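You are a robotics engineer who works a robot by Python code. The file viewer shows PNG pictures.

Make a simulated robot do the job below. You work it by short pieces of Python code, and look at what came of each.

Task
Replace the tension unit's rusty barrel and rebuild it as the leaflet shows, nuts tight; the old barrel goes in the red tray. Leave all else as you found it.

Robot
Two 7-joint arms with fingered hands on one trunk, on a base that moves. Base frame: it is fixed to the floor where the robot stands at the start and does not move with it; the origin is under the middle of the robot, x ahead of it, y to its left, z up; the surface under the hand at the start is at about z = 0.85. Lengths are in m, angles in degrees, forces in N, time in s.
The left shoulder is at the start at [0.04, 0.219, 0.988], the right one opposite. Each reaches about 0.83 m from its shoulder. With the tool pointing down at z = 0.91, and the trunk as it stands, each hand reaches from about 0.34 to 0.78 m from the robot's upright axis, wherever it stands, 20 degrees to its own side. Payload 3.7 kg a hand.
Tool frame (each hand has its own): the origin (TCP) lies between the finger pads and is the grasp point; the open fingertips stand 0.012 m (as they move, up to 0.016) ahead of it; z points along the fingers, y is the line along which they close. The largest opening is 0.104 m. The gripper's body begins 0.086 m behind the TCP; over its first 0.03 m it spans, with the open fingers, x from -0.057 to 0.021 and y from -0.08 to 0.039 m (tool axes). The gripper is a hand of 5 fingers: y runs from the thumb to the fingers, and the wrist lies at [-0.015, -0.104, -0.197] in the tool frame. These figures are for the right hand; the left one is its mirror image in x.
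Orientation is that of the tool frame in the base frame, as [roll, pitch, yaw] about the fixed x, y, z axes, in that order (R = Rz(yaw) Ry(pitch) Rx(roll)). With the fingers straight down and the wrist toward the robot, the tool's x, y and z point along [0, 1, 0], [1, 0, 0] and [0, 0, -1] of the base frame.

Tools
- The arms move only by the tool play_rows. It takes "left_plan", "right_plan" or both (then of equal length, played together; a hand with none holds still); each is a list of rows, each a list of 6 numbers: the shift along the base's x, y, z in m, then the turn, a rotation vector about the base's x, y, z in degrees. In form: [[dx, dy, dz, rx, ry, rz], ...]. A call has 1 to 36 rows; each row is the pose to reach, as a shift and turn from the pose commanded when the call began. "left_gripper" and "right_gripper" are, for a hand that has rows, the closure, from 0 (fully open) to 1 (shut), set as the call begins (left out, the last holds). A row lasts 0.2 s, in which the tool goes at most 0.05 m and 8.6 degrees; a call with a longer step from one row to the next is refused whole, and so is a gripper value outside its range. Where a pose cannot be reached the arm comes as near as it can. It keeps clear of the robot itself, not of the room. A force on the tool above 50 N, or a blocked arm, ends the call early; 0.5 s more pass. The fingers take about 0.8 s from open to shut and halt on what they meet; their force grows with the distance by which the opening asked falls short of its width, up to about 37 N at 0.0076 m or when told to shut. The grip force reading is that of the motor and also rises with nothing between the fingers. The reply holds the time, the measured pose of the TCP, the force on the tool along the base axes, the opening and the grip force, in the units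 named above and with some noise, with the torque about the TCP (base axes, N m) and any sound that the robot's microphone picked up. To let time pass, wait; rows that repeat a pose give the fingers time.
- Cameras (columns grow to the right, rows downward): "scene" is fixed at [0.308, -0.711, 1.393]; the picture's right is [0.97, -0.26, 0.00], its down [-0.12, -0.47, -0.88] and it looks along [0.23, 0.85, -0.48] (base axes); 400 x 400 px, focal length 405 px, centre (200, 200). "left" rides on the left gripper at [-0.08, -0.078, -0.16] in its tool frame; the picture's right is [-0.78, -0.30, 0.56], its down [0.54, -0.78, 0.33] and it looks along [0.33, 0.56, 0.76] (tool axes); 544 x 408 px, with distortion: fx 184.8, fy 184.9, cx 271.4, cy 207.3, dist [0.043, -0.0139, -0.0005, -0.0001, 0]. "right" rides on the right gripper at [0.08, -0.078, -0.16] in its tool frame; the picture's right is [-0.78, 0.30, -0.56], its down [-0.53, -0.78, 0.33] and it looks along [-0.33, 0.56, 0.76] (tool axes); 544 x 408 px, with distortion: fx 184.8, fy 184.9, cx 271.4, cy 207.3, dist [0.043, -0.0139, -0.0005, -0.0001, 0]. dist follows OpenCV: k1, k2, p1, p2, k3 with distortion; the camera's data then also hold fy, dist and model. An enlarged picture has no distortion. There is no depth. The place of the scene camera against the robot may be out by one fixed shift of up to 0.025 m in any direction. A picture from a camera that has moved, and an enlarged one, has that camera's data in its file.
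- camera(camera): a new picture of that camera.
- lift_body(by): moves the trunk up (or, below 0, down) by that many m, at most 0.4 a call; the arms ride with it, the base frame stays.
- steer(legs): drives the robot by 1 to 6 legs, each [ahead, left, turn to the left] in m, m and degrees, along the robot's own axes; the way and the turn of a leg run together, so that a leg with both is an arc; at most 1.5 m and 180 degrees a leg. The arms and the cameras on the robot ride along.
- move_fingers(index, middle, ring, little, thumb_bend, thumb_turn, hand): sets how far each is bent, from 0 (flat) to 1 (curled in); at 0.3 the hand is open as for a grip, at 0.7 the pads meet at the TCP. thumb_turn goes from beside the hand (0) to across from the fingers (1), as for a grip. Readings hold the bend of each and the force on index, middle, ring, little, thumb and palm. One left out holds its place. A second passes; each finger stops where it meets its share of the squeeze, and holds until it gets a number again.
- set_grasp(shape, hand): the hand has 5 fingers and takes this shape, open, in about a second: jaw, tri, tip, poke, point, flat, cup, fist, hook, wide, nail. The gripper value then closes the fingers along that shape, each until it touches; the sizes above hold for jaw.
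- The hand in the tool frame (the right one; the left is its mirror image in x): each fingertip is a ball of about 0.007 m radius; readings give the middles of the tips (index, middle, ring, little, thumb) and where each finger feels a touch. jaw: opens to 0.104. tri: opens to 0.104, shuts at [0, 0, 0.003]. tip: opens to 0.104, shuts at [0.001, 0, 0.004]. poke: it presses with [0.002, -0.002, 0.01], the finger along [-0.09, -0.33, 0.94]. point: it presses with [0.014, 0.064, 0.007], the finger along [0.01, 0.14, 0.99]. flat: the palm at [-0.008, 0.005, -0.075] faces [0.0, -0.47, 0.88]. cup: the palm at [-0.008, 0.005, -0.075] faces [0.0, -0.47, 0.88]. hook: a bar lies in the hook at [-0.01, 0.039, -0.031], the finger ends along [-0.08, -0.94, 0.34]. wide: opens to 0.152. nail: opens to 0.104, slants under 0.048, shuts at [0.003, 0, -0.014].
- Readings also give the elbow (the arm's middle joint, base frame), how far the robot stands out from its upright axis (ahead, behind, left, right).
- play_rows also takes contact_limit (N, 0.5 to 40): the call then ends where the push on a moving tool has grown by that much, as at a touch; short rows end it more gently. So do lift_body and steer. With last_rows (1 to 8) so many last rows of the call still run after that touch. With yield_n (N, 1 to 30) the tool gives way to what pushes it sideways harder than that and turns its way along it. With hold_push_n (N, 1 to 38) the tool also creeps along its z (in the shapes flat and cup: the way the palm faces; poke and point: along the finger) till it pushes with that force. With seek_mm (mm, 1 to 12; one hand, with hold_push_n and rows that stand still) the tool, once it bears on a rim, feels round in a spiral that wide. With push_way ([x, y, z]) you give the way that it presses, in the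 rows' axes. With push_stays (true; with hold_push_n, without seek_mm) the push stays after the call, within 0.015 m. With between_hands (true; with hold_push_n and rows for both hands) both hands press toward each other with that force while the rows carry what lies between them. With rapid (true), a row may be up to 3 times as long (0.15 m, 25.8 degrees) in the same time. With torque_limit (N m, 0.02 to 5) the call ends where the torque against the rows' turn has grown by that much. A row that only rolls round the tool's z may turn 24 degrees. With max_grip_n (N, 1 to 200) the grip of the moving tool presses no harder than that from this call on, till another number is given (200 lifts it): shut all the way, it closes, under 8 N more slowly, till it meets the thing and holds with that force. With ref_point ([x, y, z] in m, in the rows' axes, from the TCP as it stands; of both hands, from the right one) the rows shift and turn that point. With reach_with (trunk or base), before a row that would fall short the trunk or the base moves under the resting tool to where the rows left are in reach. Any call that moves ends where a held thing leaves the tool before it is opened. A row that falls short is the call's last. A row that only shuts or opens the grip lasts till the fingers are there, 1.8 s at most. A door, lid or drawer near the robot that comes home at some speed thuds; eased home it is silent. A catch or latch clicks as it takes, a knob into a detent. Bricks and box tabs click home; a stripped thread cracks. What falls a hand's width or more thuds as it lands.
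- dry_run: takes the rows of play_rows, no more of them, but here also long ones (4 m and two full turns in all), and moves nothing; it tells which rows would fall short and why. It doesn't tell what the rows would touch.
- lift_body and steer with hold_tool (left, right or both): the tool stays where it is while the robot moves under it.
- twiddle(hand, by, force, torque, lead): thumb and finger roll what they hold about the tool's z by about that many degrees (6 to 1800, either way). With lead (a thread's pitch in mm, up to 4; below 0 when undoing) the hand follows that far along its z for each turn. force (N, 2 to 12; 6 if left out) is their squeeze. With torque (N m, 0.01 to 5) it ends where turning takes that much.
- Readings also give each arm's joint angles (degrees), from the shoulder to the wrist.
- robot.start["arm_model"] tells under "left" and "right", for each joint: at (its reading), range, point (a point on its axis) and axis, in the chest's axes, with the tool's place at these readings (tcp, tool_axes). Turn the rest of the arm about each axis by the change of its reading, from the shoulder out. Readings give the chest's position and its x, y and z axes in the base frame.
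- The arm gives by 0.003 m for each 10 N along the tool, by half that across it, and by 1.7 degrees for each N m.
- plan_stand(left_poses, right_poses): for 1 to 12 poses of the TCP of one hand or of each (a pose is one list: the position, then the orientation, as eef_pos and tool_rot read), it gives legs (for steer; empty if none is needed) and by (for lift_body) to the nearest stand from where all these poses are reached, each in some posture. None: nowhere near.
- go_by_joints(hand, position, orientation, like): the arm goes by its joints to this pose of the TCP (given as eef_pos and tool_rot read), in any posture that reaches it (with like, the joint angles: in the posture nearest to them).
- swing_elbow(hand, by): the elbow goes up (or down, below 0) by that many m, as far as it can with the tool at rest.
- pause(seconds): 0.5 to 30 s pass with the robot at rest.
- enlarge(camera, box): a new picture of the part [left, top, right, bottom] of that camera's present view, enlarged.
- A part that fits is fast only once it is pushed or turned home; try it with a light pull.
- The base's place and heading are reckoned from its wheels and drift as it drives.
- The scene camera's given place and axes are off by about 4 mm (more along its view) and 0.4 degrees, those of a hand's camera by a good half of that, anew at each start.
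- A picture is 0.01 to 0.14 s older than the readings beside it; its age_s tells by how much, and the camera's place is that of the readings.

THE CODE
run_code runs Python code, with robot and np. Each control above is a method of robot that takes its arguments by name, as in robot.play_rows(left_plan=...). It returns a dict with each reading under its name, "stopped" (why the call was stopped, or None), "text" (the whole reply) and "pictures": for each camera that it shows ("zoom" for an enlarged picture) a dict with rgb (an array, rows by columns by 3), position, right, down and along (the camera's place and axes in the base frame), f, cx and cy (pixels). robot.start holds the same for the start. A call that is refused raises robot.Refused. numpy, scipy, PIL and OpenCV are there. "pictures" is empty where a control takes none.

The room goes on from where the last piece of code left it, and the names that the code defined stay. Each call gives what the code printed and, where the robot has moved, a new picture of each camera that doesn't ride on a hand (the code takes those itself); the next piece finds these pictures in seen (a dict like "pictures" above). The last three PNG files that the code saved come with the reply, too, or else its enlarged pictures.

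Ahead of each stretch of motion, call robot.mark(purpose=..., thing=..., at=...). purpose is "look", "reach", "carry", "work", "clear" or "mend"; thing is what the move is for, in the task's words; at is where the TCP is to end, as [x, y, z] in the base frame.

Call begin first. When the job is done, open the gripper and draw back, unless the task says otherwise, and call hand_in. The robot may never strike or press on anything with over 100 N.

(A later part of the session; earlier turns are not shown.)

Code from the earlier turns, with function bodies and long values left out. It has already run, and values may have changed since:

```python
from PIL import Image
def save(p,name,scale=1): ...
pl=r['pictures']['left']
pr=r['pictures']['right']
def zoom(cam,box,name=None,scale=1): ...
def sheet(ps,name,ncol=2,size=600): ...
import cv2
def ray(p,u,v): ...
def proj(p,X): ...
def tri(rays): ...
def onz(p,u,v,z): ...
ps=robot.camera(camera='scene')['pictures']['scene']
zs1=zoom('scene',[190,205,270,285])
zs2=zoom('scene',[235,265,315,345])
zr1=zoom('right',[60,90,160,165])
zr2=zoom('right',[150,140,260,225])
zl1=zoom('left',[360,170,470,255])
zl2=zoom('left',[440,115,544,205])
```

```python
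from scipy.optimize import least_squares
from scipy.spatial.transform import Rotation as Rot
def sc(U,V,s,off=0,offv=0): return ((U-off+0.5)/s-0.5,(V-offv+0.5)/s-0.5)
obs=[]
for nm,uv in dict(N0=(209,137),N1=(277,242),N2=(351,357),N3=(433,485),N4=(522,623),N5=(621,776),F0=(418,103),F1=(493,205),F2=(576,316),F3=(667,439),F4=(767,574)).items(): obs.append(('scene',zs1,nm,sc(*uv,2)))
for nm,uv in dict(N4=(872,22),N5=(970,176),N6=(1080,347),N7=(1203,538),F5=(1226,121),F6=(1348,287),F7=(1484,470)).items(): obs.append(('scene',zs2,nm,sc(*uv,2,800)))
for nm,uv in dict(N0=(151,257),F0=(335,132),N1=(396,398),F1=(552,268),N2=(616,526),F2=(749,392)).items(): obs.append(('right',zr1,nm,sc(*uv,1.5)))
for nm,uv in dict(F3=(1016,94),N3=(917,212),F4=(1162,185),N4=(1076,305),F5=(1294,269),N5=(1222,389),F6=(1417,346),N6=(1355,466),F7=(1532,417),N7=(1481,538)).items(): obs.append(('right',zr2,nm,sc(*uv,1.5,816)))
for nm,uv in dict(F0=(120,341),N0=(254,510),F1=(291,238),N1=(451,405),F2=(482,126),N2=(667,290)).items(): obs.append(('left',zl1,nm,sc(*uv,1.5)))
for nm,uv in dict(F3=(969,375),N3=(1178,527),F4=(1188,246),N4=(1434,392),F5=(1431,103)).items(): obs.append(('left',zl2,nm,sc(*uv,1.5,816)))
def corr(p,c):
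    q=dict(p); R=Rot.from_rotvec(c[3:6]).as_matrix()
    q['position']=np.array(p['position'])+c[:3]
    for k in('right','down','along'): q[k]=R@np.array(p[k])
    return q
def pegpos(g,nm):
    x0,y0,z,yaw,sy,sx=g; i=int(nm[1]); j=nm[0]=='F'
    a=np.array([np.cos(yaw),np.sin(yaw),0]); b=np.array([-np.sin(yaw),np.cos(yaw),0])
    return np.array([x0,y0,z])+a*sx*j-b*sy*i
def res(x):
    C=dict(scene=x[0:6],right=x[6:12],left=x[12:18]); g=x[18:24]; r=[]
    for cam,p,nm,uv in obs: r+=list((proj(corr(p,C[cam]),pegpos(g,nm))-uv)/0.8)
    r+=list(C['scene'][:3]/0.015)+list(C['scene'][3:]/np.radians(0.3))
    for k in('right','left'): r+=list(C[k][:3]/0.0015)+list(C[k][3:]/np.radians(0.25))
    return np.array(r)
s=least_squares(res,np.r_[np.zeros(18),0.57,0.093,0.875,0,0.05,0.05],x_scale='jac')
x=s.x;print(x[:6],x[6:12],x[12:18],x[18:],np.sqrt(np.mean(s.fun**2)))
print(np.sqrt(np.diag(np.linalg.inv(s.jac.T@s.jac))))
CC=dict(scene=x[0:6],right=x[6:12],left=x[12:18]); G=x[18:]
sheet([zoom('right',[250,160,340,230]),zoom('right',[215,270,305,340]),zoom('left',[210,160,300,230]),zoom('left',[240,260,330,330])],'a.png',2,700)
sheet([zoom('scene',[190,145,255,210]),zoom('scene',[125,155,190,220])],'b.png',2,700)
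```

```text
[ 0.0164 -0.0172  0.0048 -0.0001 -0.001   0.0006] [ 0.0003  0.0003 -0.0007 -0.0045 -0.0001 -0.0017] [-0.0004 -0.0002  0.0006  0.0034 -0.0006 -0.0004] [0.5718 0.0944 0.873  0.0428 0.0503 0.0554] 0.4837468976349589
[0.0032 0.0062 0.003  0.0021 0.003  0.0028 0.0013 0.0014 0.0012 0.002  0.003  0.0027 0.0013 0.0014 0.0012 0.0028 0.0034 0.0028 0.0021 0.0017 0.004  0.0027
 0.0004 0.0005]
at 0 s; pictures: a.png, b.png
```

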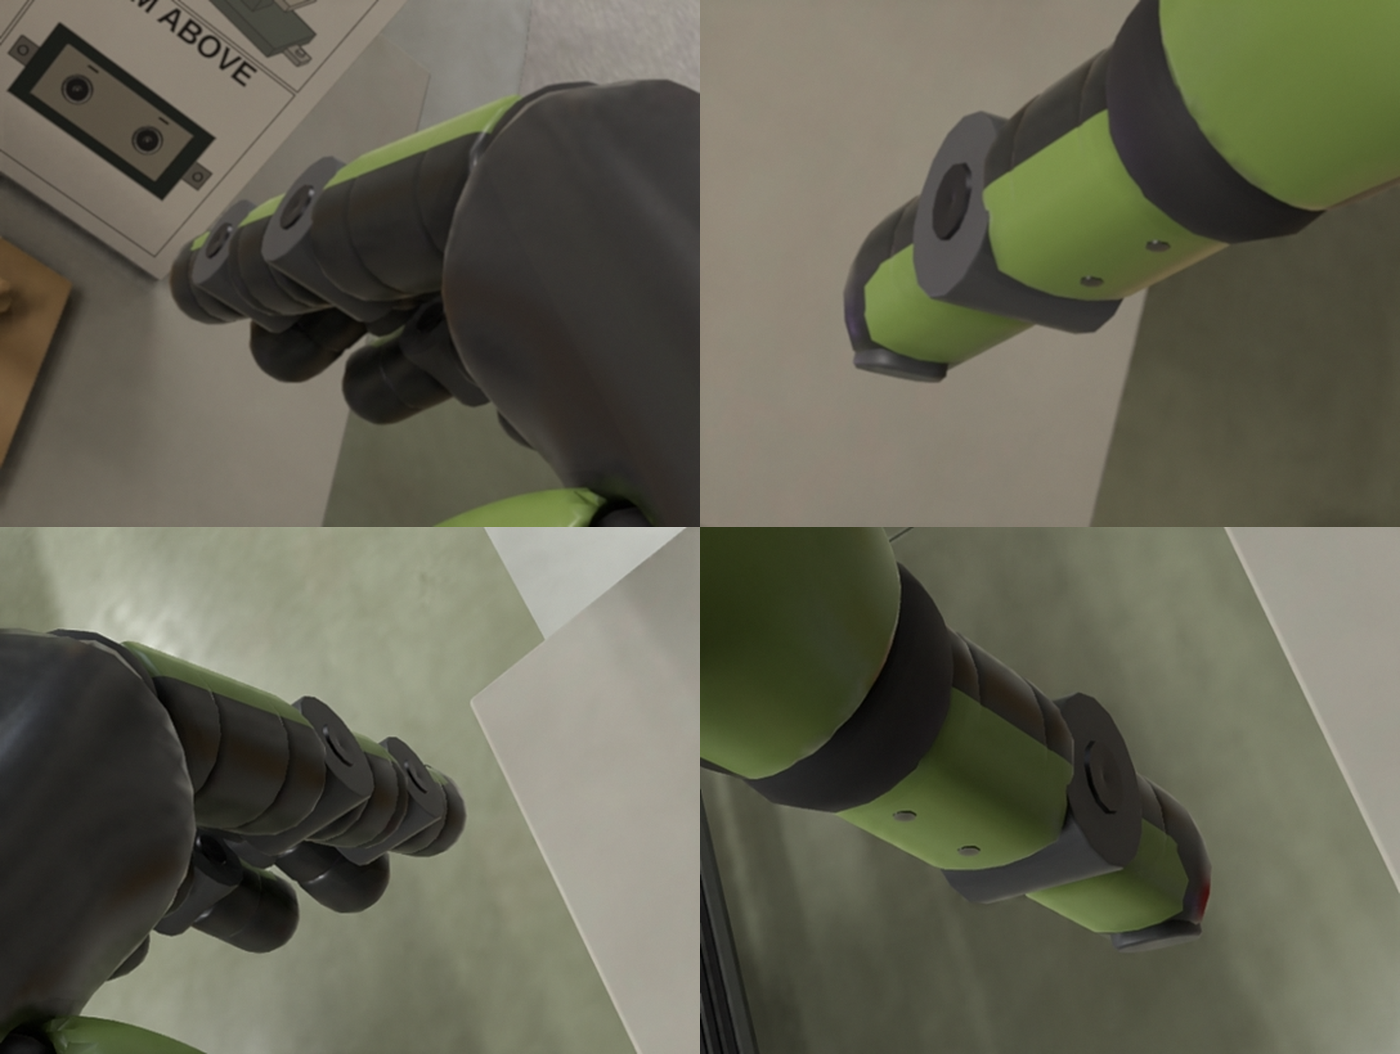

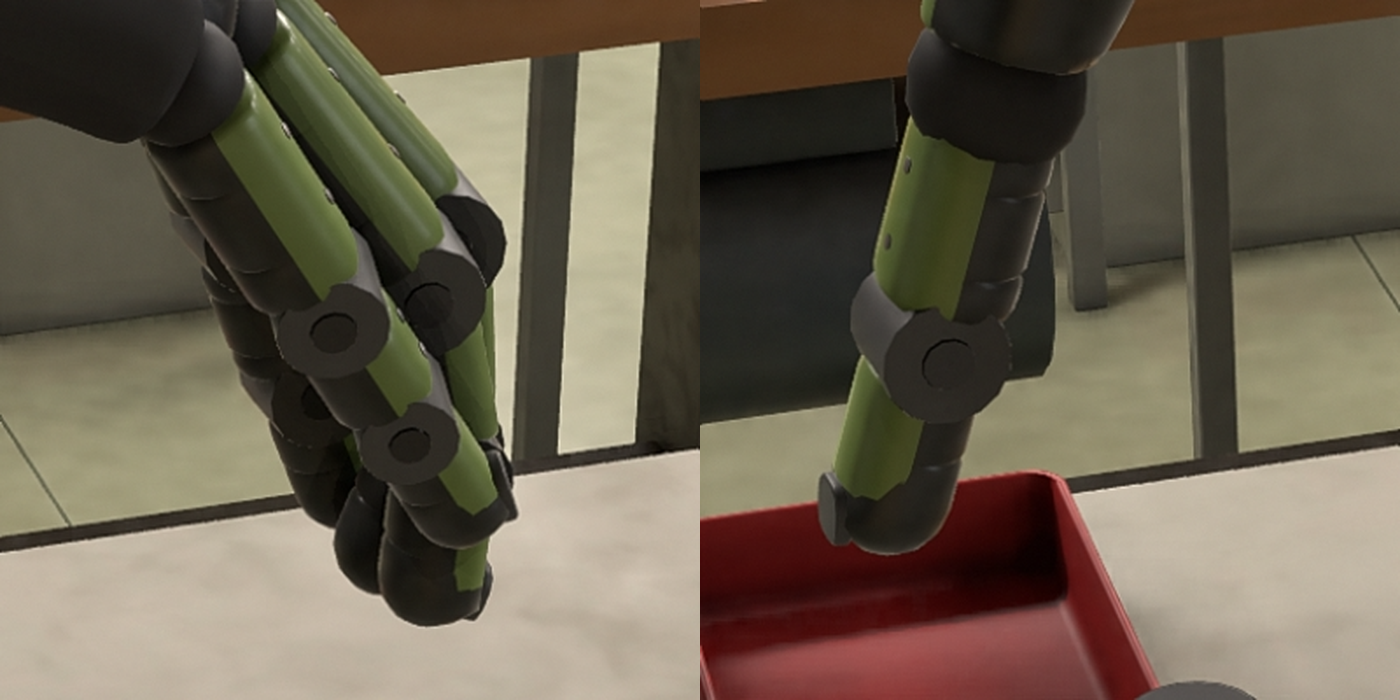

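```python
from PIL import ImageDraw
def Z(cam,X,w):
    # zoom about world point X, width w in source px
    p=corr(robot.camera(camera=cam)['pictures'][cam],CC[cam]); u,v=proj(p,X)
    H,W=p['rgb'].shape[:2]; h=w*H/W
    b=[u-w/2,v-h/2,u+w/2,v+h/2]
    b[0],b[2]=b[0]-min(b[0],0)-max(b[2]-W,0),b[2]-min(b[0],0)-max(b[2]-W,0)
    b[1],b[3]=b[1]-min(b[1],0)-max(b[3]-H,0),b[3]-min(b[1],0)-max(b[3]-H,0)
    return corr(zoom(cam,b),CC[cam])
def show(p,name=None,s=3,circles=(),pts=(),grid=True,gain=1.0,lines=(),crop=None):
    a=np.asarray(p['rgb']).astype(float)
    if gain!=1: a=255*(a/255)**(1/gain)
    im=Image.fromarray(a.clip(0,255).astype(np.uint8)); im=im.resize((int(im.width*s),int(im.height*s)),Image.BICUBIC); d=ImageDraw.Draw(im)
    T=lambda uv:((uv[0]+.5)*s-.5,(uv[1]+.5)*s-.5)
    if grid:
        for u in range(0,p['rgb'].shape[1],20): d.line([T((u,0)),T((u,3))],fill=(0,255,255)); d.text(T((u,3)),str(u),fill=(0,255,255))
        for v in range(0,p['rgb'].shape[0],20): d.line([T((0,v)),T((3,v))],fill=(0,255,255)); d.text(T((3,v)),str(v),fill=(0,255,255))
    for c in circles:
        P=circ(*c); 
        for uv in proj(p,P): x,y=T(uv); d.ellipse([x-.8,y-.8,x+.8,y+.8],fill=(0,255,0))
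    for X in pts:
        x,y=T(proj(p,X)); d.line([x-5,y,x+5,y],fill=(255,0,255)); d.line([x,y-5,x,y+5],fill=(255,0,255))
    for A,B in lines: d.line([T(proj(p,A)),T(proj(p,B))],fill=(255,255,0))
    if name: im.save(name)
    return np.array(im)
def circ(C,r,n=(0,0,1),N=48):
    n=np.array(n,float);n/=np.linalg.norm(n); a=np.cross(n,[0,1,0]);a/=np.linalg.norm(a); b=np.cross(n,a)
    t=np.linspace(0,2*np.pi,N,endpoint=False); return np.array(C)+r*(np.outer(np.cos(t),a)+np.outer(np.sin(t),b))
sL=Z('scene',[0.445,-0.045,0.935],50); sR=Z('scene',[0.448,-0.135,0.935],55)
rL=Z('right',[0.445,-0.045,0.95],70); rR=Z('right',[0.448,-0.135,0.95],60)
show(sL,'a.png',3,gain=1.3);show(sR,'b.png',3,gain=1.3); sheet([show(rL,None,1.5,gain=1.4),show(rR,None,1.5,gain=1.4)],'c.png',2,816)
```

```text
at 0 s; pictures: a.png, b.png, c.png
```

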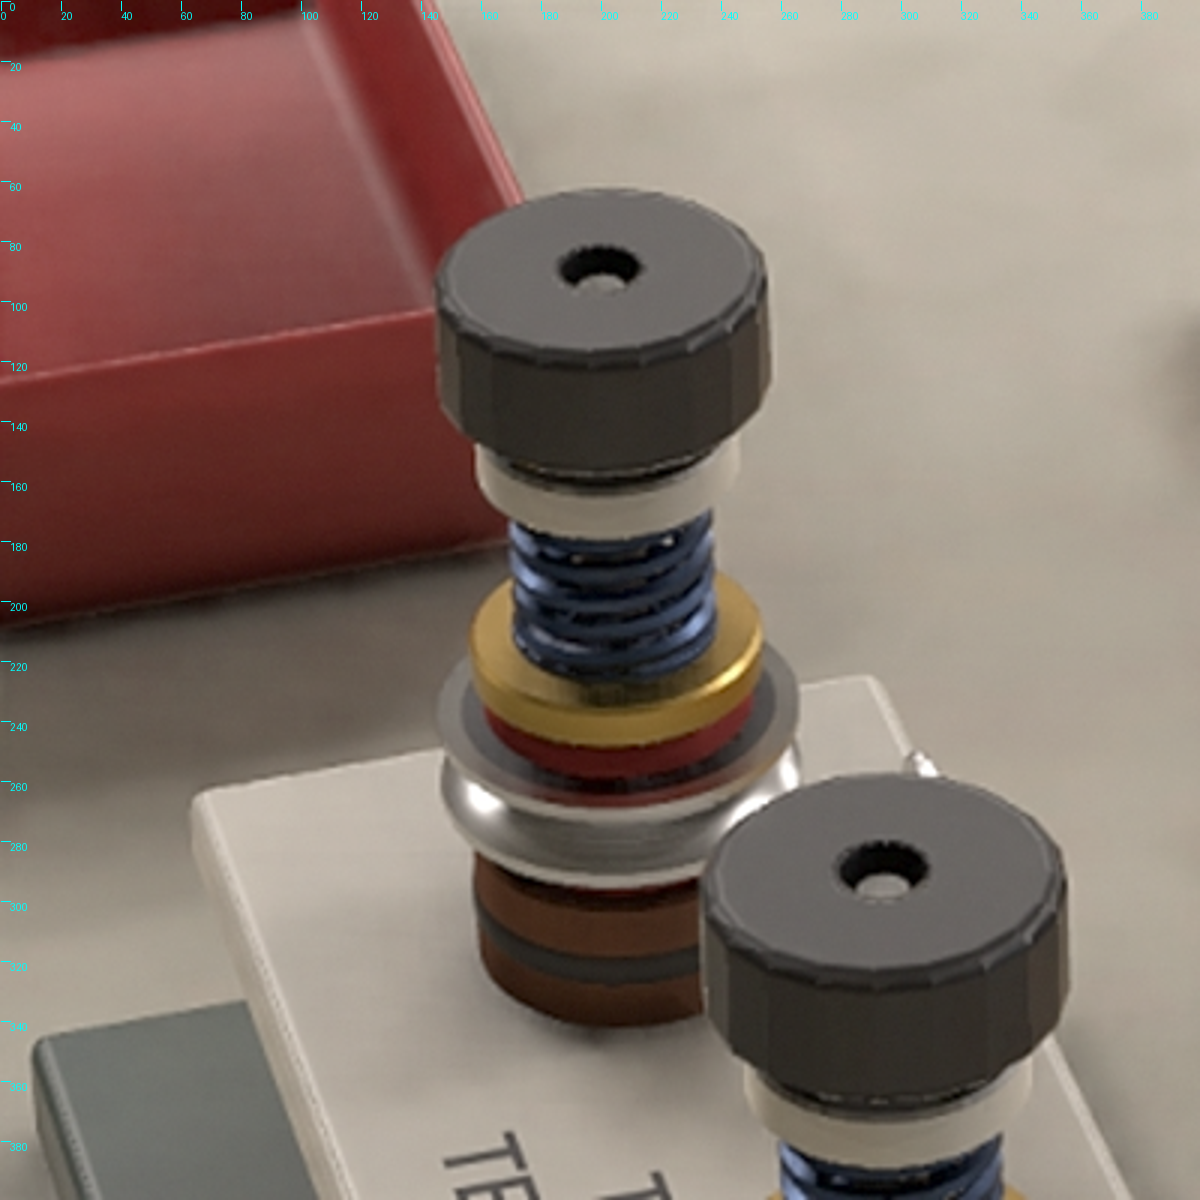

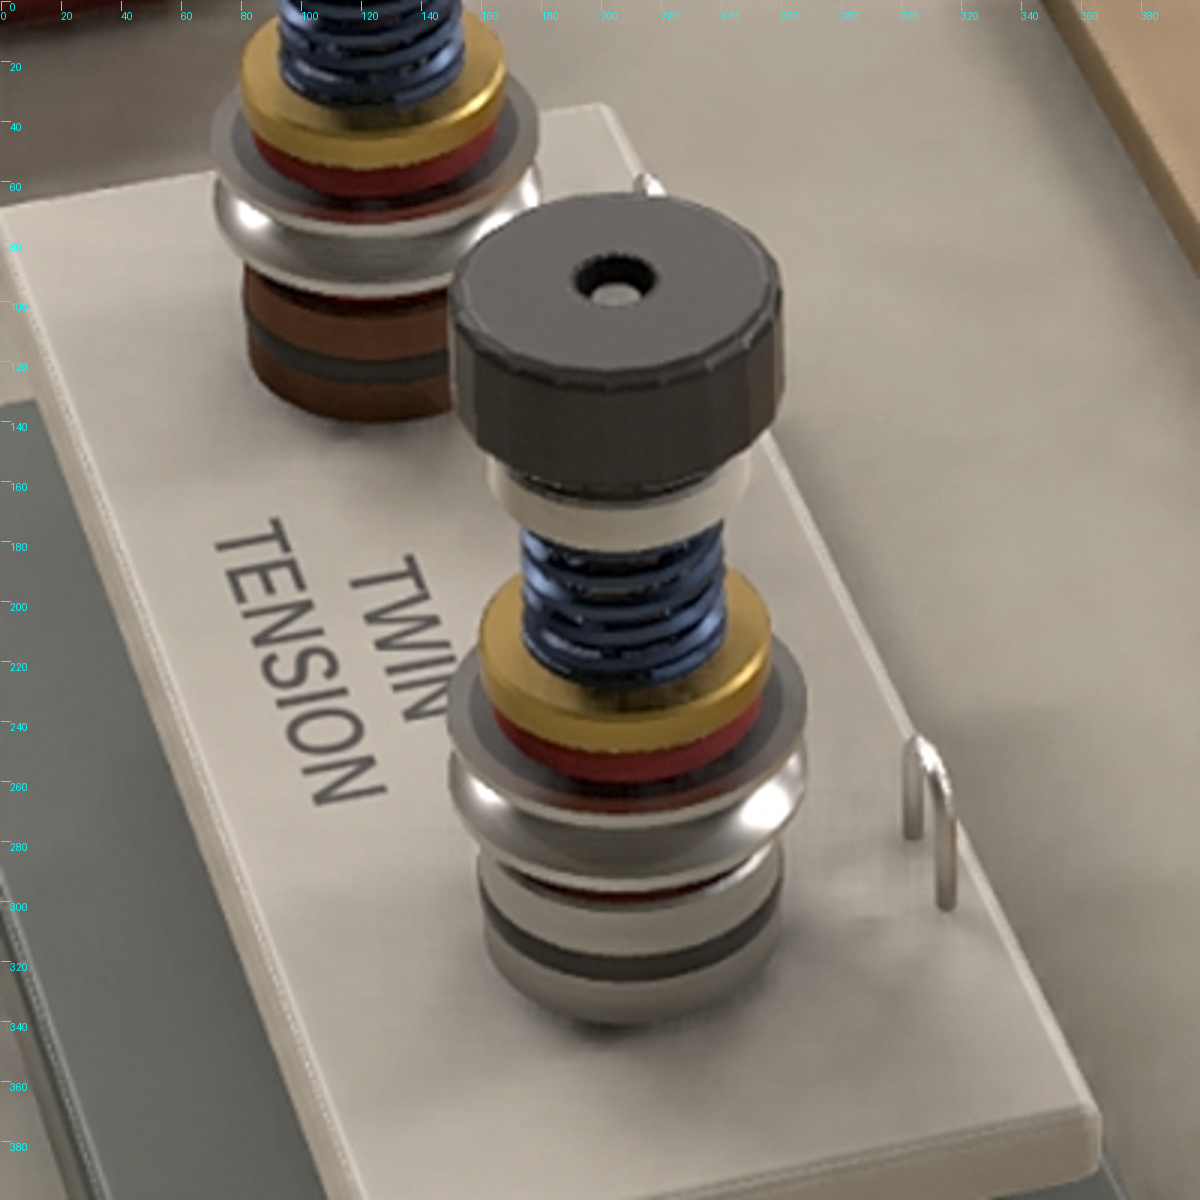

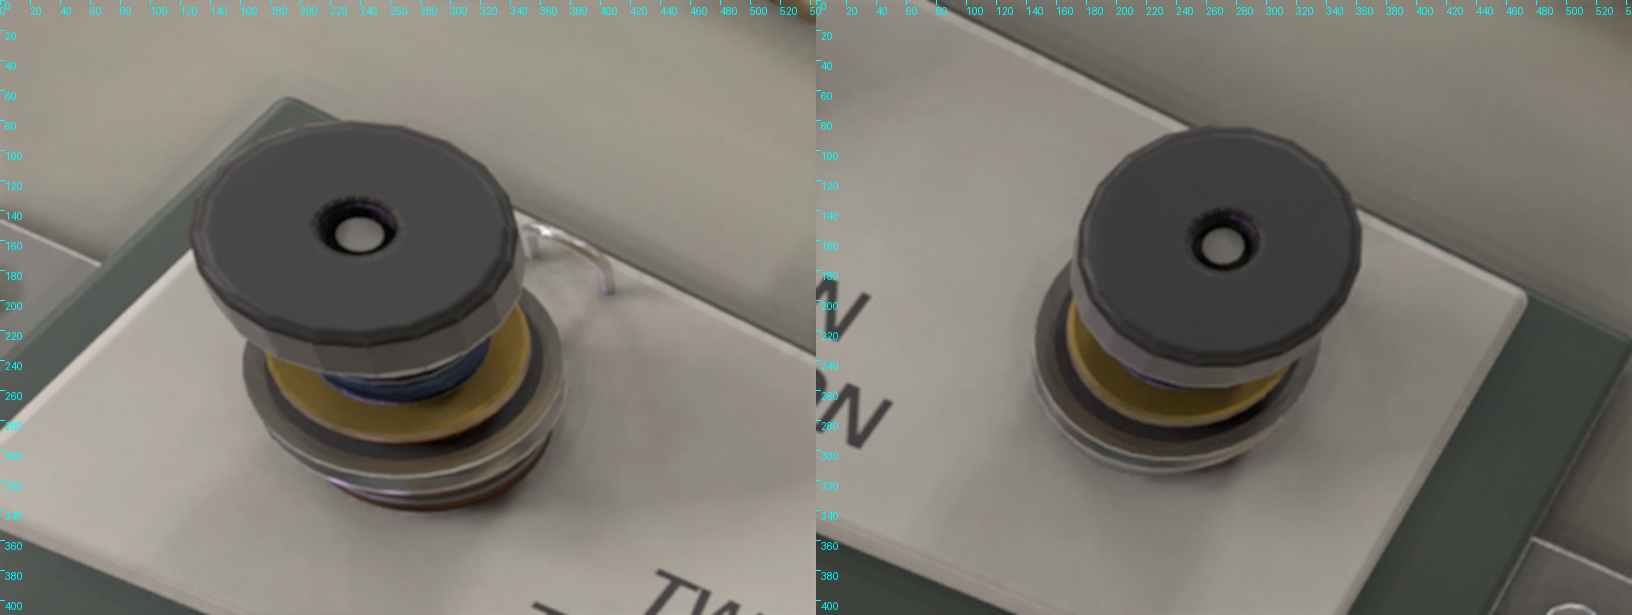

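```python
NL,e=tri([ray(sL,*sc(600,268,3)),ray(rL,*sc(356,226,1.5))]);print(NL,e)
NR,e=tri([ray(sR,*sc(615,279,3)),ray(rR,*sc(1224,239,1.5,816))]);print(NR,e)
def onplane(p,u,v,C):
    # intersection with the vertical plane through C facing the camera
    o,d=ray(p,u,v); n=C-o; n[2]=0; n/=np.linalg.norm(n)
    return o+d*((C-o)@n)/(d@n)
def ringfit(p,C,ul,ur,vlr,ub,vb,s=3):
    A=onplane(p,*sc(ul,vlr,s),C);B=onplane(p,*sc(ur,vlr,s),C)
    r=np.linalg.norm((A-B)[:2])/2; c=(A+B)/2
    n=C-p['position']; n[2]=0; n/=np.linalg.norm(n)
    F=onplane(p,*sc(ub,vb,s),C-n*r)
    return r,c,F[2]
for nm,a in dict(nuttop=(437,769,290,605,366),nutbot=(440,772,375,608,468),whitetop=(476,740,450,610,494),whitebot=(478,740,470,610,540),spring=(511,716,610,615,683),brasstop=(470,763,630,617,717),brassbot=(471,764,660,618,748),feltbot=(484,755,700,619,779),updisctop=(438,800,712,620,808),updiscrimbot=(438,800,720,620,822),lowdiscrimtop=(441,802,770,622,874),lowdiscbot=(441,802,780,622,886),barreltop=(474,775,850,624,914),barrelbot=(480,775,935,627,1026)).items():
    r,c,z=ringfit(sL,NL,*a); print(nm,round(r*1000,1),c,round(z,4))
for nm,a in dict(barreltop=(477,785,850,630,912),barrelbot=(484,783,920,630,1025),brassbot=(479,773,650,626,753)).items():
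    r,c,z=ringfit(sR,NR,*a); print(nm,round(r*1000,1),c,round(z,4))
sP=Z('scene',pegpos(G,'N4')+[0.015,0,0],45); show(sP,'a.png',3,gain=1.3)
rP=Z('right',pegpos(G,'N4')+[0.015,0,0],45); lP=Z('left',pegpos(G,'N4')+[0.015,0,0],70); sheet([show(rP,None,1.5,gain=1.4),show(lP,None,1.5,gain=1.4)],'b.png',2,816)
```

```text
[ 0.4469 -0.0399  0.965 ] [np.float64(8.382557481606914e-05), np.float64(8.382557481629313e-05)]
[ 0.4506 -0.1316  0.9656] [np.float64(2.1080322829918283e-05), np.float64(2.108032282997056e-05)]
nuttop 13.9 [ 0.4472 -0.04    0.9628] 0.9641
nutbot 14.0 [ 0.4471 -0.04    0.9543] 0.9541
whitetop 11.2 [ 0.447  -0.04    0.9468] 0.9496
whitebot 11.1 [ 0.4471 -0.04    0.9448] 0.945
spring 8.8 [ 0.447  -0.04    0.9305] 0.9289
brasstop 12.6 [ 0.4472 -0.04    0.9284] 0.928
brassbot 12.6 [ 0.4472 -0.04    0.9253] 0.9248
feltbot 11.7 [ 0.4472 -0.04    0.9211] 0.921
updisctop 15.6 [ 0.4471 -0.04    0.9199] 0.9207
updiscrimbot 15.6 [ 0.4471 -0.04    0.919 ] 0.9193
lowdiscrimtop 15.6 [ 0.4471 -0.04    0.9138] 0.9139
lowdiscbot 15.6 [ 0.4471 -0.04    0.9128] 0.9126
barreltop 13.1 [ 0.4471 -0.04    0.9054] 0.9079
barrelbot 12.9 [ 0.4471 -0.04    0.8963] 0.8959
barreltop 13.4 [ 0.4509 -0.1317  0.905 ] 0.9091
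barrelbot 13.1 [ 0.4509 -0.1317  0.8972] 0.8964
brassbot 12.6 [ 0.4508 -0.1317  0.9267] 0.9256
at 0 s; pictures: a.png, b.png
```

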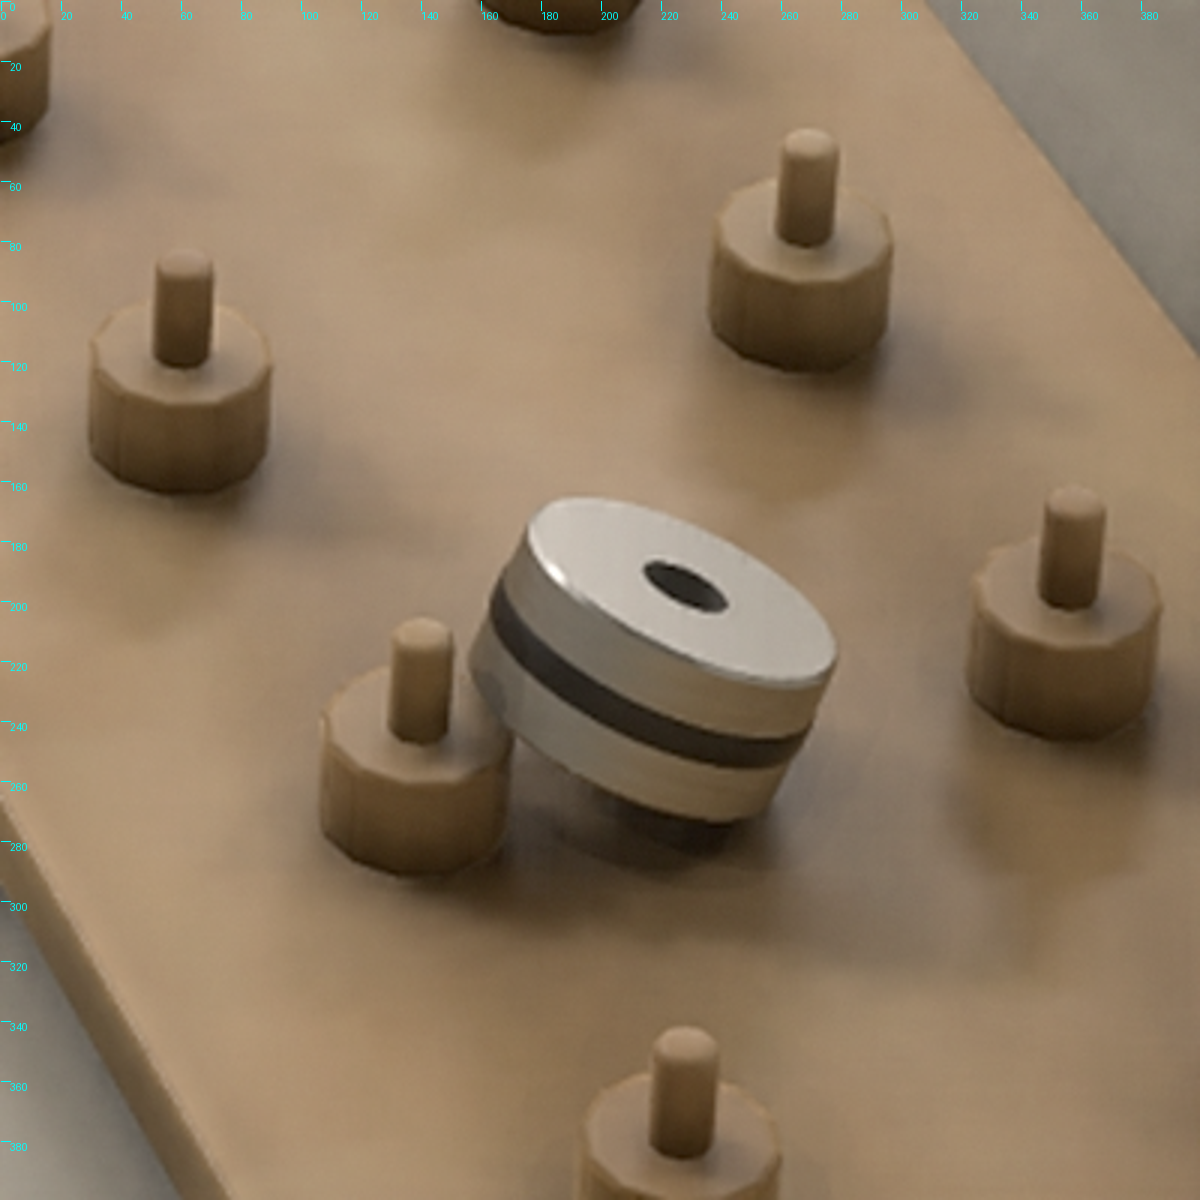

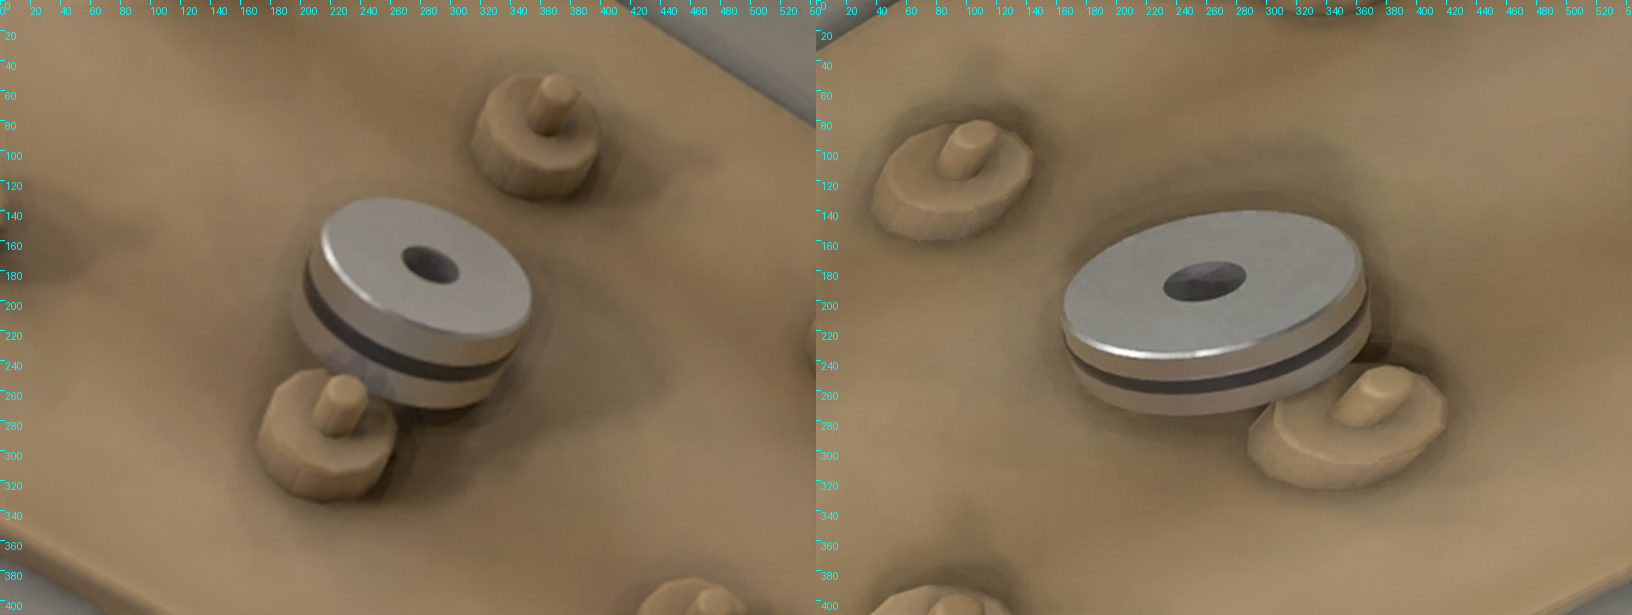

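```python
r=robot.camera(camera='left'); print(r.keys()); print(r['text'])
def rd(n=8):
    rs=[robot.camera(camera='scene') for _ in range(n)]
    return rs
rs=rd(10)
for k in ['left_eef_pos','left_tool_rot','left_force','left_fingertips','right_fingertips','right_eef_pos']:
    if k in rs[0]:
        a=np.array([r[k] for r in rs]); print(k,a.mean(0),a.std(0))
print([r['pictures']['scene']['position'] for r in rs[:2]])
print(np.array([robot.camera(camera='left')['pictures']['left']['position'] for _ in range(5)]))
```

```text
dict_keys(['stopped', 'text', 'taken', 'pictures'])
taken
[array([ 0.308, -0.711,  1.393]), array([ 0.308, -0.711,  1.393])]
[[0.4929 0.1181 1.2838]
 [0.4929 0.1181 1.2838]
 [0.4929 0.1181 1.2838]
 [0.4929 0.1181 1.2838]
 [0.4929 0.1181 1.2838]]
at 0 s; pictures: none, as the robot has not moved
```

```python
def uncorr(p,c):
    q=dict(p); R=Rot.from_rotvec(c[3:6]).as_matrix().T
    q['position']=np.array(p['position'])-c[:3]
    for k in('right','down','along'): q[k]=R@np.array(p[k])
    return q
def RM(rpy): return Rot.from_euler('xyz',rpy,degrees=True).as_matrix()
st=robot.start
thR=np.array(st['right_eef_pos'])+RM(st['right_tool_rot'])@np.array([0.0003,-0.0587,0.0026])
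zt=zoom('scene',[125,155,190,220])
CC0=dict(CC)
nobs=[('scene',uncorr(sL,CC0['scene']),0,sc(600,268,3)),('right',uncorr(rL,CC0['right']),0,sc(356,226,1.5)),('scene',uncorr(sR,CC0['scene']),1,sc(615,279,3)),('right',uncorr(rR,CC0['right']),1,sc(1224,239,1.5,816))]
def res2(x):
    r=list(res(x[:24])); C=dict(scene=x[0:6],right=x[6:12],left=x[12:18])
    P=[x[24:27],x[27:30]]
    for cam,p,i,uv in nobs: r+=list((proj(corr(p,C[cam]),P[i])-uv)/0.8)
    r+=[(x[22]-0.05)/0.0001,(x[23]-0.055)/0.0002,(x[26]-x[29])/0.0001]
    r+=list((proj(corr(zt,C['scene']),thR)-sc(897,501,1.75,700))/3)
    return np.array(r)
s=least_squares(res2,np.r_[x,NL,NR],x_scale='jac'); x2=s.x
print(x2[:6],x2[6:12],x2[12:18],x2[18:24],x2[24:],np.sqrt(np.mean(s.fun**2)),s.fun[-5:],sep='\n')
CC=dict(scene=x2[0:6],right=x2[6:12],left=x2[12:18]); G=x2[18:24]; NL=x2[24:27]; NR=x2[27:30]
P0=np.array(st['left_eef_pos']);R0=RM(st['left_tool_rot'])
def rowto(P,R,P0,R0): return list(np.array(P)-P0)+list(np.degrees(Rot.from_matrix(R@R0.T).as_rotvec()))
for yaw in (90,70,50,30):
    R=RM([180,0,yaw])
    rows=[rowto(P,R,P0,R0) for P in ([0.447,-0.04,1.0],[0.447,-0.04,0.905],[0.447,-0.04,1.0],[0.572,0.094,0.92],[0.572,0.094,0.87],[0.627,0.097,0.87],[0.634,-0.054,0.87],[0.6,-0.1,0.87],[0.43,0.12,0.92])]
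    print(yaw,robot.dry_run(left_plan=rows)['text'])
```

```text
[ 0.018  -0.0124  0.0064 -0.001  -0.0003  0.0008]
[ 0.0013  0.001  -0.0003 -0.0036 -0.0011 -0.0008]
[-0.0003 -0.0005  0.0011  0.0026 -0.0011  0.    ]
[0.5716 0.094  0.8766 0.0434 0.05   0.0551]
[ 0.4472 -0.0401  0.9689  0.4512 -0.1307  0.9689]
0.49344588509076165
[-0.2104  0.2806 -0.2941  0.3135 -0.3372]
90 every row is in reach
left fingertips at the last pose, as now bent (base frame): [[0.487, 0.114, 0.918], [0.488, 0.131, 0.917], [0.489, 0.148, 0.921], [0.486, 0.163, 0.94], [0.37, 0.12, 0.919]]
70 every row is in reach
left fingertips at the last pose, as now bent (base frame): [[0.482, 0.095, 0.918], [0.488, 0.11, 0.917], [0.495, 0.126, 0.921], [0.497, 0.141, 0.94], [0.374, 0.14, 0.919]]
50 every row is in reach
left fingertips at the last pose, as now bent (base frame): [[0.47, 0.078, 0.918], [0.481, 0.091, 0.917], [0.493, 0.103, 0.921], [0.501, 0.117, 0.94], [0.384, 0.158, 0.919]]
30 every row is in reach
left fingertips at the last pose, as now bent (base frame): [[0.453, 0.067, 0.918], [0.468, 0.075, 0.917], [0.483, 0.082, 0.921], [0.495, 0.092, 0.94], [0.4, 0.171, 0.919]]
at 0 s; pictures: scene, 075_zoom.png
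```

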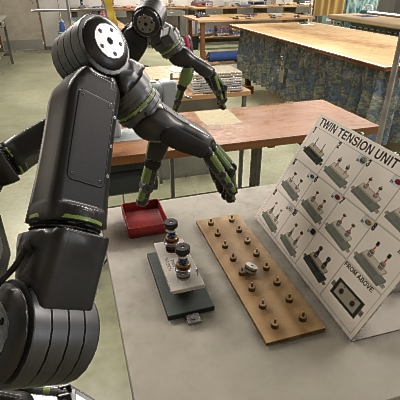

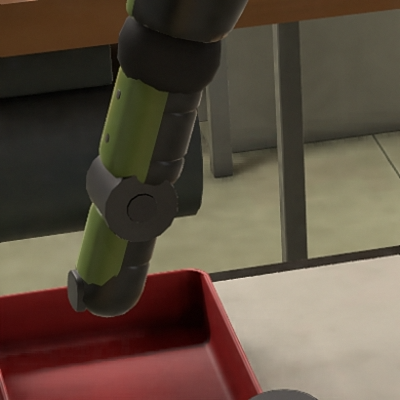

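```python
from scipy.spatial.transform import Slerp
from scipy.interpolate import splprep, splev
S={'r':st}
def campose(hand='left'):
    p=robot.camera(camera=hand)['pictures'][hand]
    return np.array(p['position']),np.c_[p['right'],p['down'],p['along']]
# mount (tool frame), refined from readings as they come in
MNT=[]
def addmount(r):
    c,Rc=campose(); R=RM(r['left_tool_rot']); MNT.append((R.T@(c-np.array(r['left_eef_pos'])),Rot.from_matrix(R.T@Rc)))
addmount(st)
def pose():
    c,Rc=campose(); t=np.mean([m[0] for m in MNT],0); Rm=Rot.concatenate([m[1] for m in MNT]).mean().as_matrix()
    R=Rot.from_matrix(Rc@Rm.T).as_matrix(); return c-R@t,R
def rep(r,full=False):
    S['r']=r
    if full: print(r['text'])
    else: print('t',r['time'],'stop',r['stopped'],'pos',r['left_eef_pos'],r['left_tool_rot'],'F',r['left_force'],'open',r['left_opening'],'ff',r['left_finger_force'],r['left_finger forces'],'\n  tips',r['left_fingertips'][0],r['left_fingertips'][1],r['left_fingertips'][4], {k:v for k,v in r.items() if 'touch' in k or 'sound' in k})
    return r
def polyline(pts,rad):
    pts=[np.array(p,float) for p in pts]; out=[pts[0]]
    for i in range(1,len(pts)-1):
        a,b,c=pts[i-1],pts[i],pts[i+1]; la,lc=np.linalg.norm(a-b),np.linalg.norm(c-b)
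        rr=rad[i-1] if hasattr(rad,'__len__') else (rad,rad)
        ra=min(rr[0],la*(0.5 if i>1 else 1)); rc=min(rr[1],lc*(0.5 if i<len(pts)-2 else 1))
        A=b+(a-b)/max(la,1e-9)*ra; C=b+(c-b)/max(lc,1e-9)*rc
        for t in np.linspace(0,1,25): out.append((1-t)**2*A+2*t*(1-t)*b+t*t*C)
    out.append(pts[-1]); return np.array(out)
def plan(pts,R1=None,v=0.03,rad=0.03,acc=0.008,rspan=(0,1),vrot=6.0,nmin=1,P=None,R=None):
    if P is None: P,R=pose()
    L=polyline([P]+list(pts),rad); s=np.r_[0,np.cumsum(np.linalg.norm(np.diff(L,axis=0),axis=1))]; D=s[-1]
    rv=np.zeros(3) if R1 is None else np.degrees(Rot.from_matrix(R1@R.T).as_rotvec())
    n=int(max(nmin,np.ceil(1.5*D/v),np.ceil(np.sqrt(6*D/acc)),np.ceil(1.5*np.linalg.norm(rv)/vrot/(rspan[1]-rspan[0]))))
    n=min(n,36); t=np.arange(1,n+1)/n; f=3*t**2-2*t**3
    X=np.c_[[np.interp(f*D,s,L[:,k]) for k in range(3)]].T-P
    tr=np.clip((t-rspan[0])/(rspan[1]-rspan[0]),0,1); fr=3*tr**2-2*tr**3
    return [list(map(float,np.r_[X[i],fr[i]*rv])) for i in range(n)]
def go(pts,R1=None,g=None,kw={},**k):
    rows=plan(pts,R1,**k); a=dict(left_plan=rows,**kw)
    if g is not None: a['left_gripper']=float(g)
    return rep(robot.play_rows(**a))
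def Ry(yaw): return RM([180,0,yaw])
R80=Ry(80)
robot.mark(purpose='reach',thing='nut of the stack with the rusty barrel',at=[0.447,-0.040,0.967])
rep(robot.set_grasp(shape='tip',hand='left'),True)
r=go([[0.452,-0.03,1.04],[0.447,-0.040,0.995]],R80,g=0.56,v=0.04,rad=0.06); print(r['text'])
addmount(r); print([m[0] for m in MNT],pose())
a=Z('scene',[0.447,-0.04,0.985],70); b=Z('left',[0.447,-0.04,0.975],110)
show(a,'a.png',2.5,gain=1.3,pts=[NL]); show(b,'b.png',2,gain=1.3,pts=[NL]); save(robot.camera(camera='right')['pictures']['right'],'c.png',1.5)
```

```text
time: 0.9
left_eef_pos: [0.5709, 0.199, 1.1249]
left_tool_rot: [-180.0, 0.0, 90.1]
left_force: [-0.4, -0.2, -0.1]
left_wrist_torque: [0.01, -0.03, 0.0]
left_opening: 0.1031
left_finger_force: 0.0
left_shape: tip
left_bend: [0.31, 0.9, 0.92, 0.92, 0.3, 0.97]
left_finger forces: [0.1, 0.1, 0.0, 0.0, 0.1, 0.0]
left_fingertips: [[0.0003, 0.0574, 0.0027], [0.0094, -0.0024, -0.0432], [0.0248, -0.0073, -0.0501], [0.0354, -0.0091, -0.0561], [-0.0001, -0.0582, 0.0023]]
left_joint angles: [109.7, 23.6, -50.8, 62.9, 59.8, -109.4, 28.5]
left_elbow: [0.3157, 0.3337, 1.0976]
right_eef_pos: [0.4359, -0.2256, 1.1268]
right_tool_rot: [-179.8, 0.0, 90.0]
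right_force: [-0.1, 1.0, -0.2]
right_wrist_torque: [0.06, 0.02, 0.03]
right_opening: 0.104
right_finger_force: 0.0
right_shape: jaw
right_bend: [0.3, 0.3, 0.3, 0.3, 0.3, 0.97]
right_finger forces: [0.1, 0.1, 0.0, 0.1, 0.0, 0.0]
right_fingertips: [[0.0065, 0.0582, 0.0032], [-0.0106, 0.0595, 0.0038], [-0.0282, 0.0588, 0.0005], [-0.0432, 0.0567, -0.0188], [0.0005, -0.0587, 0.0028]]
right_joint angles: [117.7, 43.3, -58.6, 94.1, -95.6, 115.2, -132.3]
right_elbow: [0.2527, -0.4256, 1.1133]
trunk travel left (down, up): [-0.225, 0.246]
robot x, y, heading: [-0.0017, -0.0001, -0.1]
stands out: [0.638, 0.428, 0.41, 0.503]
chest position: [0.0015, -0.0008, 0.9873]
chest axes: [[1.0, 0.0, -0.0017], [0.0, 1.0, 0.0004], [0.0017, -0.0004, 1.0]]
t 5.1 stop None pos [0.4451, -0.0396, 0.9975] [-179.9, 0.0, 79.8] F [0.6, -0.3, -0.5] open 0.0451 ff 0.0 [0.1, 0.1, 0.1, 0.1, 0.0, 0.0] 
  tips [-0.0004, 0.0302, 0.0036] [0.0087, -0.0037, -0.0471] [0.0003, -0.0315, 0.0026] {}
time: 5.1
left_eef_pos: [0.4451, -0.0396, 0.9975]
left_tool_rot: [-179.9, 0.0, 79.8]
left_force: [0.6, -0.3, -0.5]
left_wrist_torque: [-0.03, -0.01, -0.03]
left_opening: 0.0451
left_finger_force: 0.0
left_shape: tip
left_bend: [0.52, 0.93, 0.95, 0.96, 0.53, 1.0]
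left_finger forces: [0.1, 0.1, 0.1, 0.1, 0.0, 0.0]
left_fingertips: [[-0.0004, 0.0302, 0.0036], [0.0087, -0.0037, -0.0471], [0.0255, -0.007, -0.0547], [0.0379, -0.0078, -0.0616], [0.0003, -0.0315, 0.0026]]
left_joint angles: [108.9, 12.7, -71.9, 97.9, 75.4, -99.7, 72.4]
left_elbow: [0.3389, 0.2697, 1.0966]
right_eef_pos: [0.4368, -0.2268, 1.1255]
right_tool_rot: [-179.8, -0.1, 90.0]
right_force: [0.5, 1.0, -0.7]
right_wrist_torque: [0.0, -0.02, 0.04]
right_opening: 0.104
right_finger_force: 0.0
right_shape: jaw
right_bend: [0.3, 0.3, 0.3, 0.3, 0.3, 0.97]
right_finger forces: [0.0, 0.0, 0.1, 0.1, 0.0, 0.0]
right_fingertips: [[0.0065, 0.0582, 0.0032], [-0.0106, 0.0595, 0.0038], [-0.0282, 0.0588, 0.0005], [-0.0432, 0.0567, -0.0188], [0.0005, -0.0587, 0.0028]]
right_joint angles: [117.7, 43.2, -58.7, 94.0, -95.6, 115.2, -132.3]
right_elbow: [0.2527, -0.4256, 1.1133]
left joints allow a turn about the tool's z of: [140.0, -90.0]
trunk travel left (down, up): [-0.225, 0.246]
robot x, y, heading: [-0.0017, -0.0001, -0.1]
stands out: [0.513, 0.428, 0.331, 0.503]
chest position: [0.0014, -0.0007, 0.9882]
chest axes: [[1.0, 0.0, -0.0015], [0.0, 1.0, 0.0011], [0.0015, -0.0011, 1.0]]
[array([-0.0809, -0.078 , -0.159 ]), array([-0.0824, -0.0787, -0.1583])] (array([ 0.4446, -0.0403,  0.9971]), array([[ 0.1779,  0.9841, -0.002 ],
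       [ 0.9841, -0.1779,  0.0007],
       [ 0.0004, -0.0021, -1.    ]]))
at 5 s; pictures: scene, a.png, b.png, c.png
```

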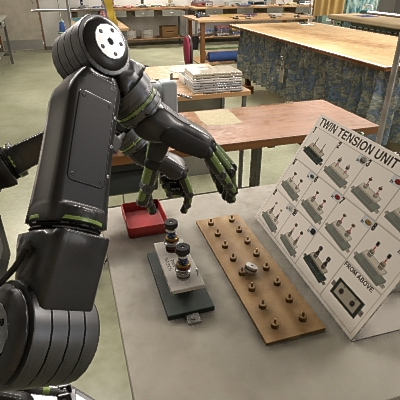

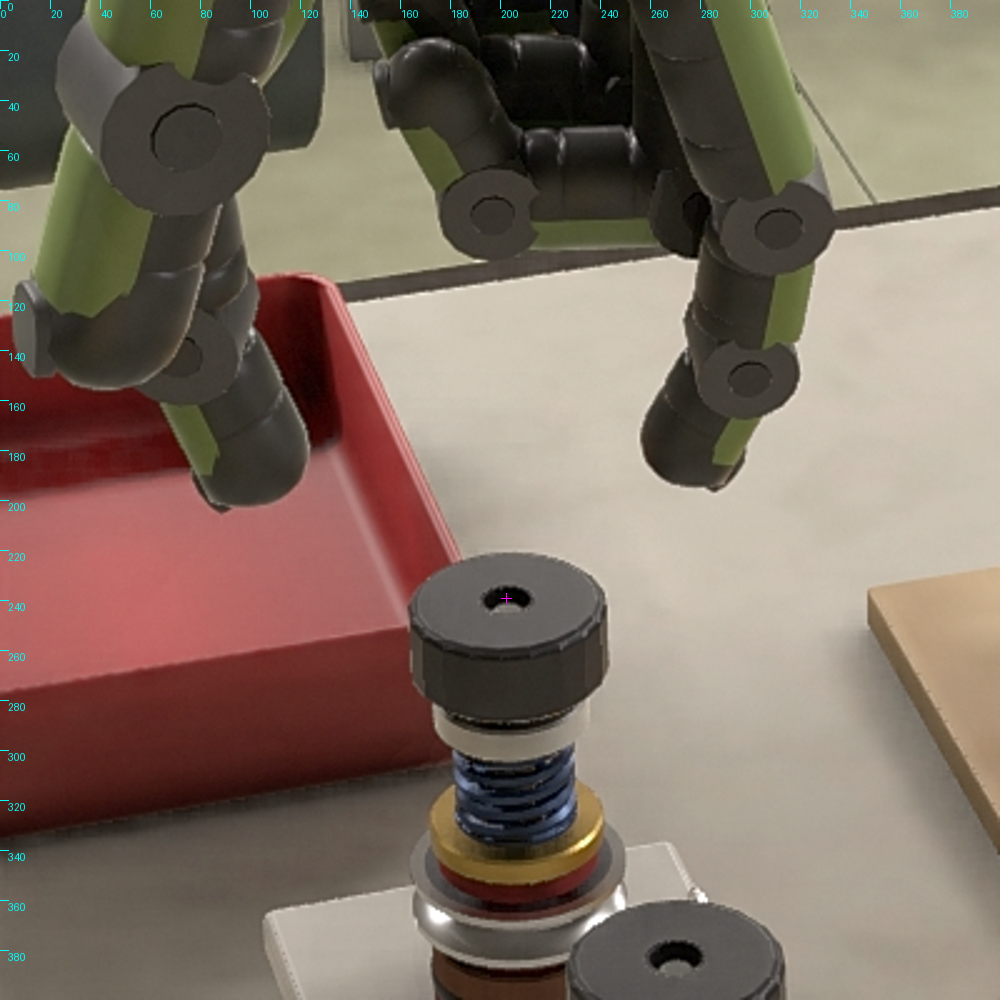

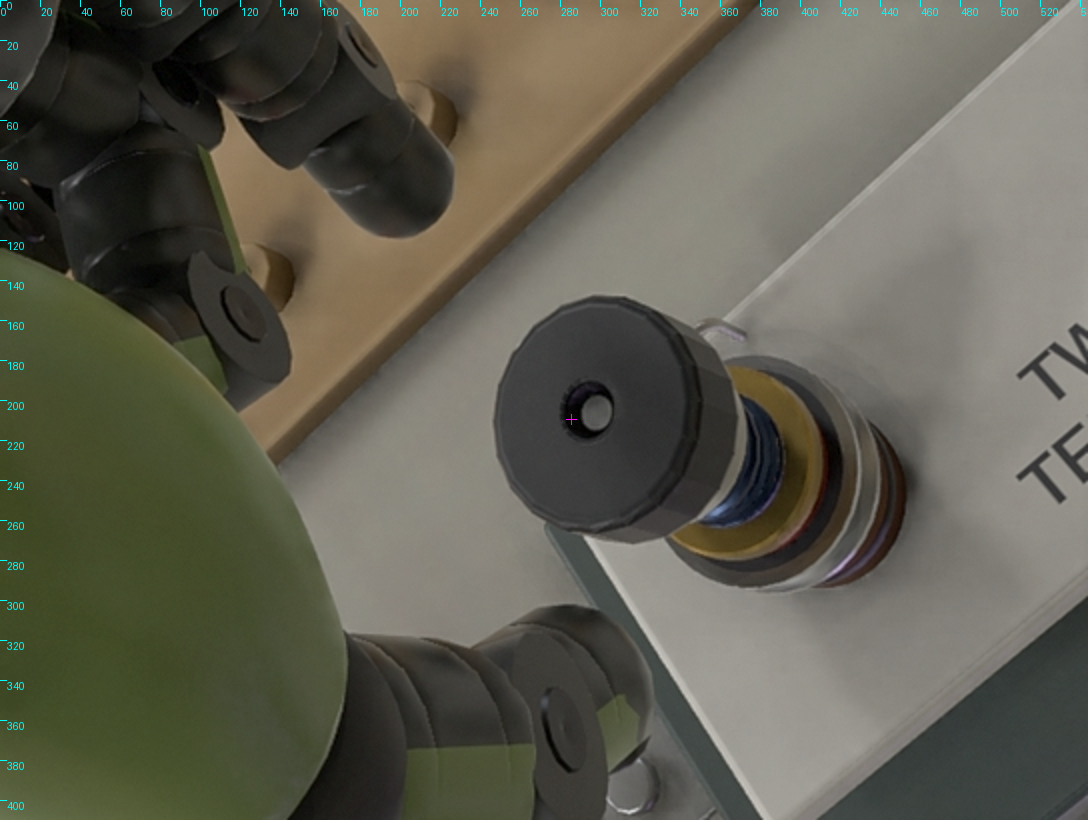

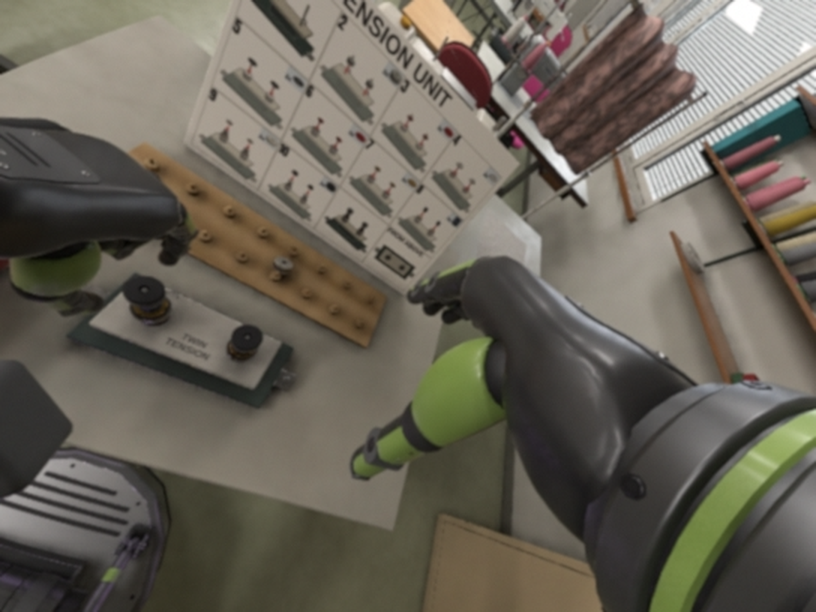

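```python
print(campose('left'),campose('right'))
print(seen.keys())
for m in MNT: print(m[0],m[1].as_matrix().T)
c,Rc=campose('right'); r=S['r']; R=RM(r['right_tool_rot']); print(R.T@(c-np.array(r['right_eef_pos'])))
R=RM(st['right_tool_rot']); print(R.T@(np.array(pr['position'])-np.array(st['right_eef_pos'])))
print({k:v for k,v in st['pictures']['left'].items() if k!='rgb'})
print({k:(v if k!='pictures' else {kk:{a:b for a,b in vv.items() if a!='rgb'} for kk,vv in v.items()}) for k,v in r.items() if k in('pictures','taken')})
```

```text
(array([ 0.3533, -0.1068,  1.1559]), array([[-0.4308, -0.6703,  0.6043],
       [-0.7106,  0.6647,  0.2307],
       [-0.5563, -0.33  , -0.7626]])) (array([ 0.3599, -0.1478,  1.2856]), array([[ 0.2981, -0.7767,  0.5548],
       [-0.776 , -0.5357, -0.3329],
       [ 0.5559, -0.3313, -0.7624]]))
dict_keys(['scene'])
[-0.0809 -0.078  -0.159 ] [[-0.7765 -0.2955  0.5565]
 [ 0.534  -0.7774  0.3323]
 [ 0.3344  0.5553  0.7615]]
[-0.0824 -0.0787 -0.1583] [[-0.7757 -0.2972  0.5568]
 [ 0.5355 -0.7768  0.3314]
 [ 0.3341  0.5552  0.7617]]
[ 0.0793 -0.0775 -0.1597]
[ 0.0792 -0.077  -0.1589]
{'position': array([0.4929, 0.1181, 1.2838]), 'right': array([-0.2942, -0.777 , -0.5565]), 'down': array([-0.7784,  0.5327, -0.3324]), 'along': array([ 0.5547,  0.3354, -0.7615]), 'f': 184.8, 'cx': 271.4, 'cy': 207.3, 'fy': 184.9, 'dist': array([ 0.043 , -0.0139, -0.0005, -0.0001,  0.    ]), 'model': 'radial', 'age_s': 0.043}
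{'pictures': {}}
at 5 s; pictures: none, as the robot has not moved
```

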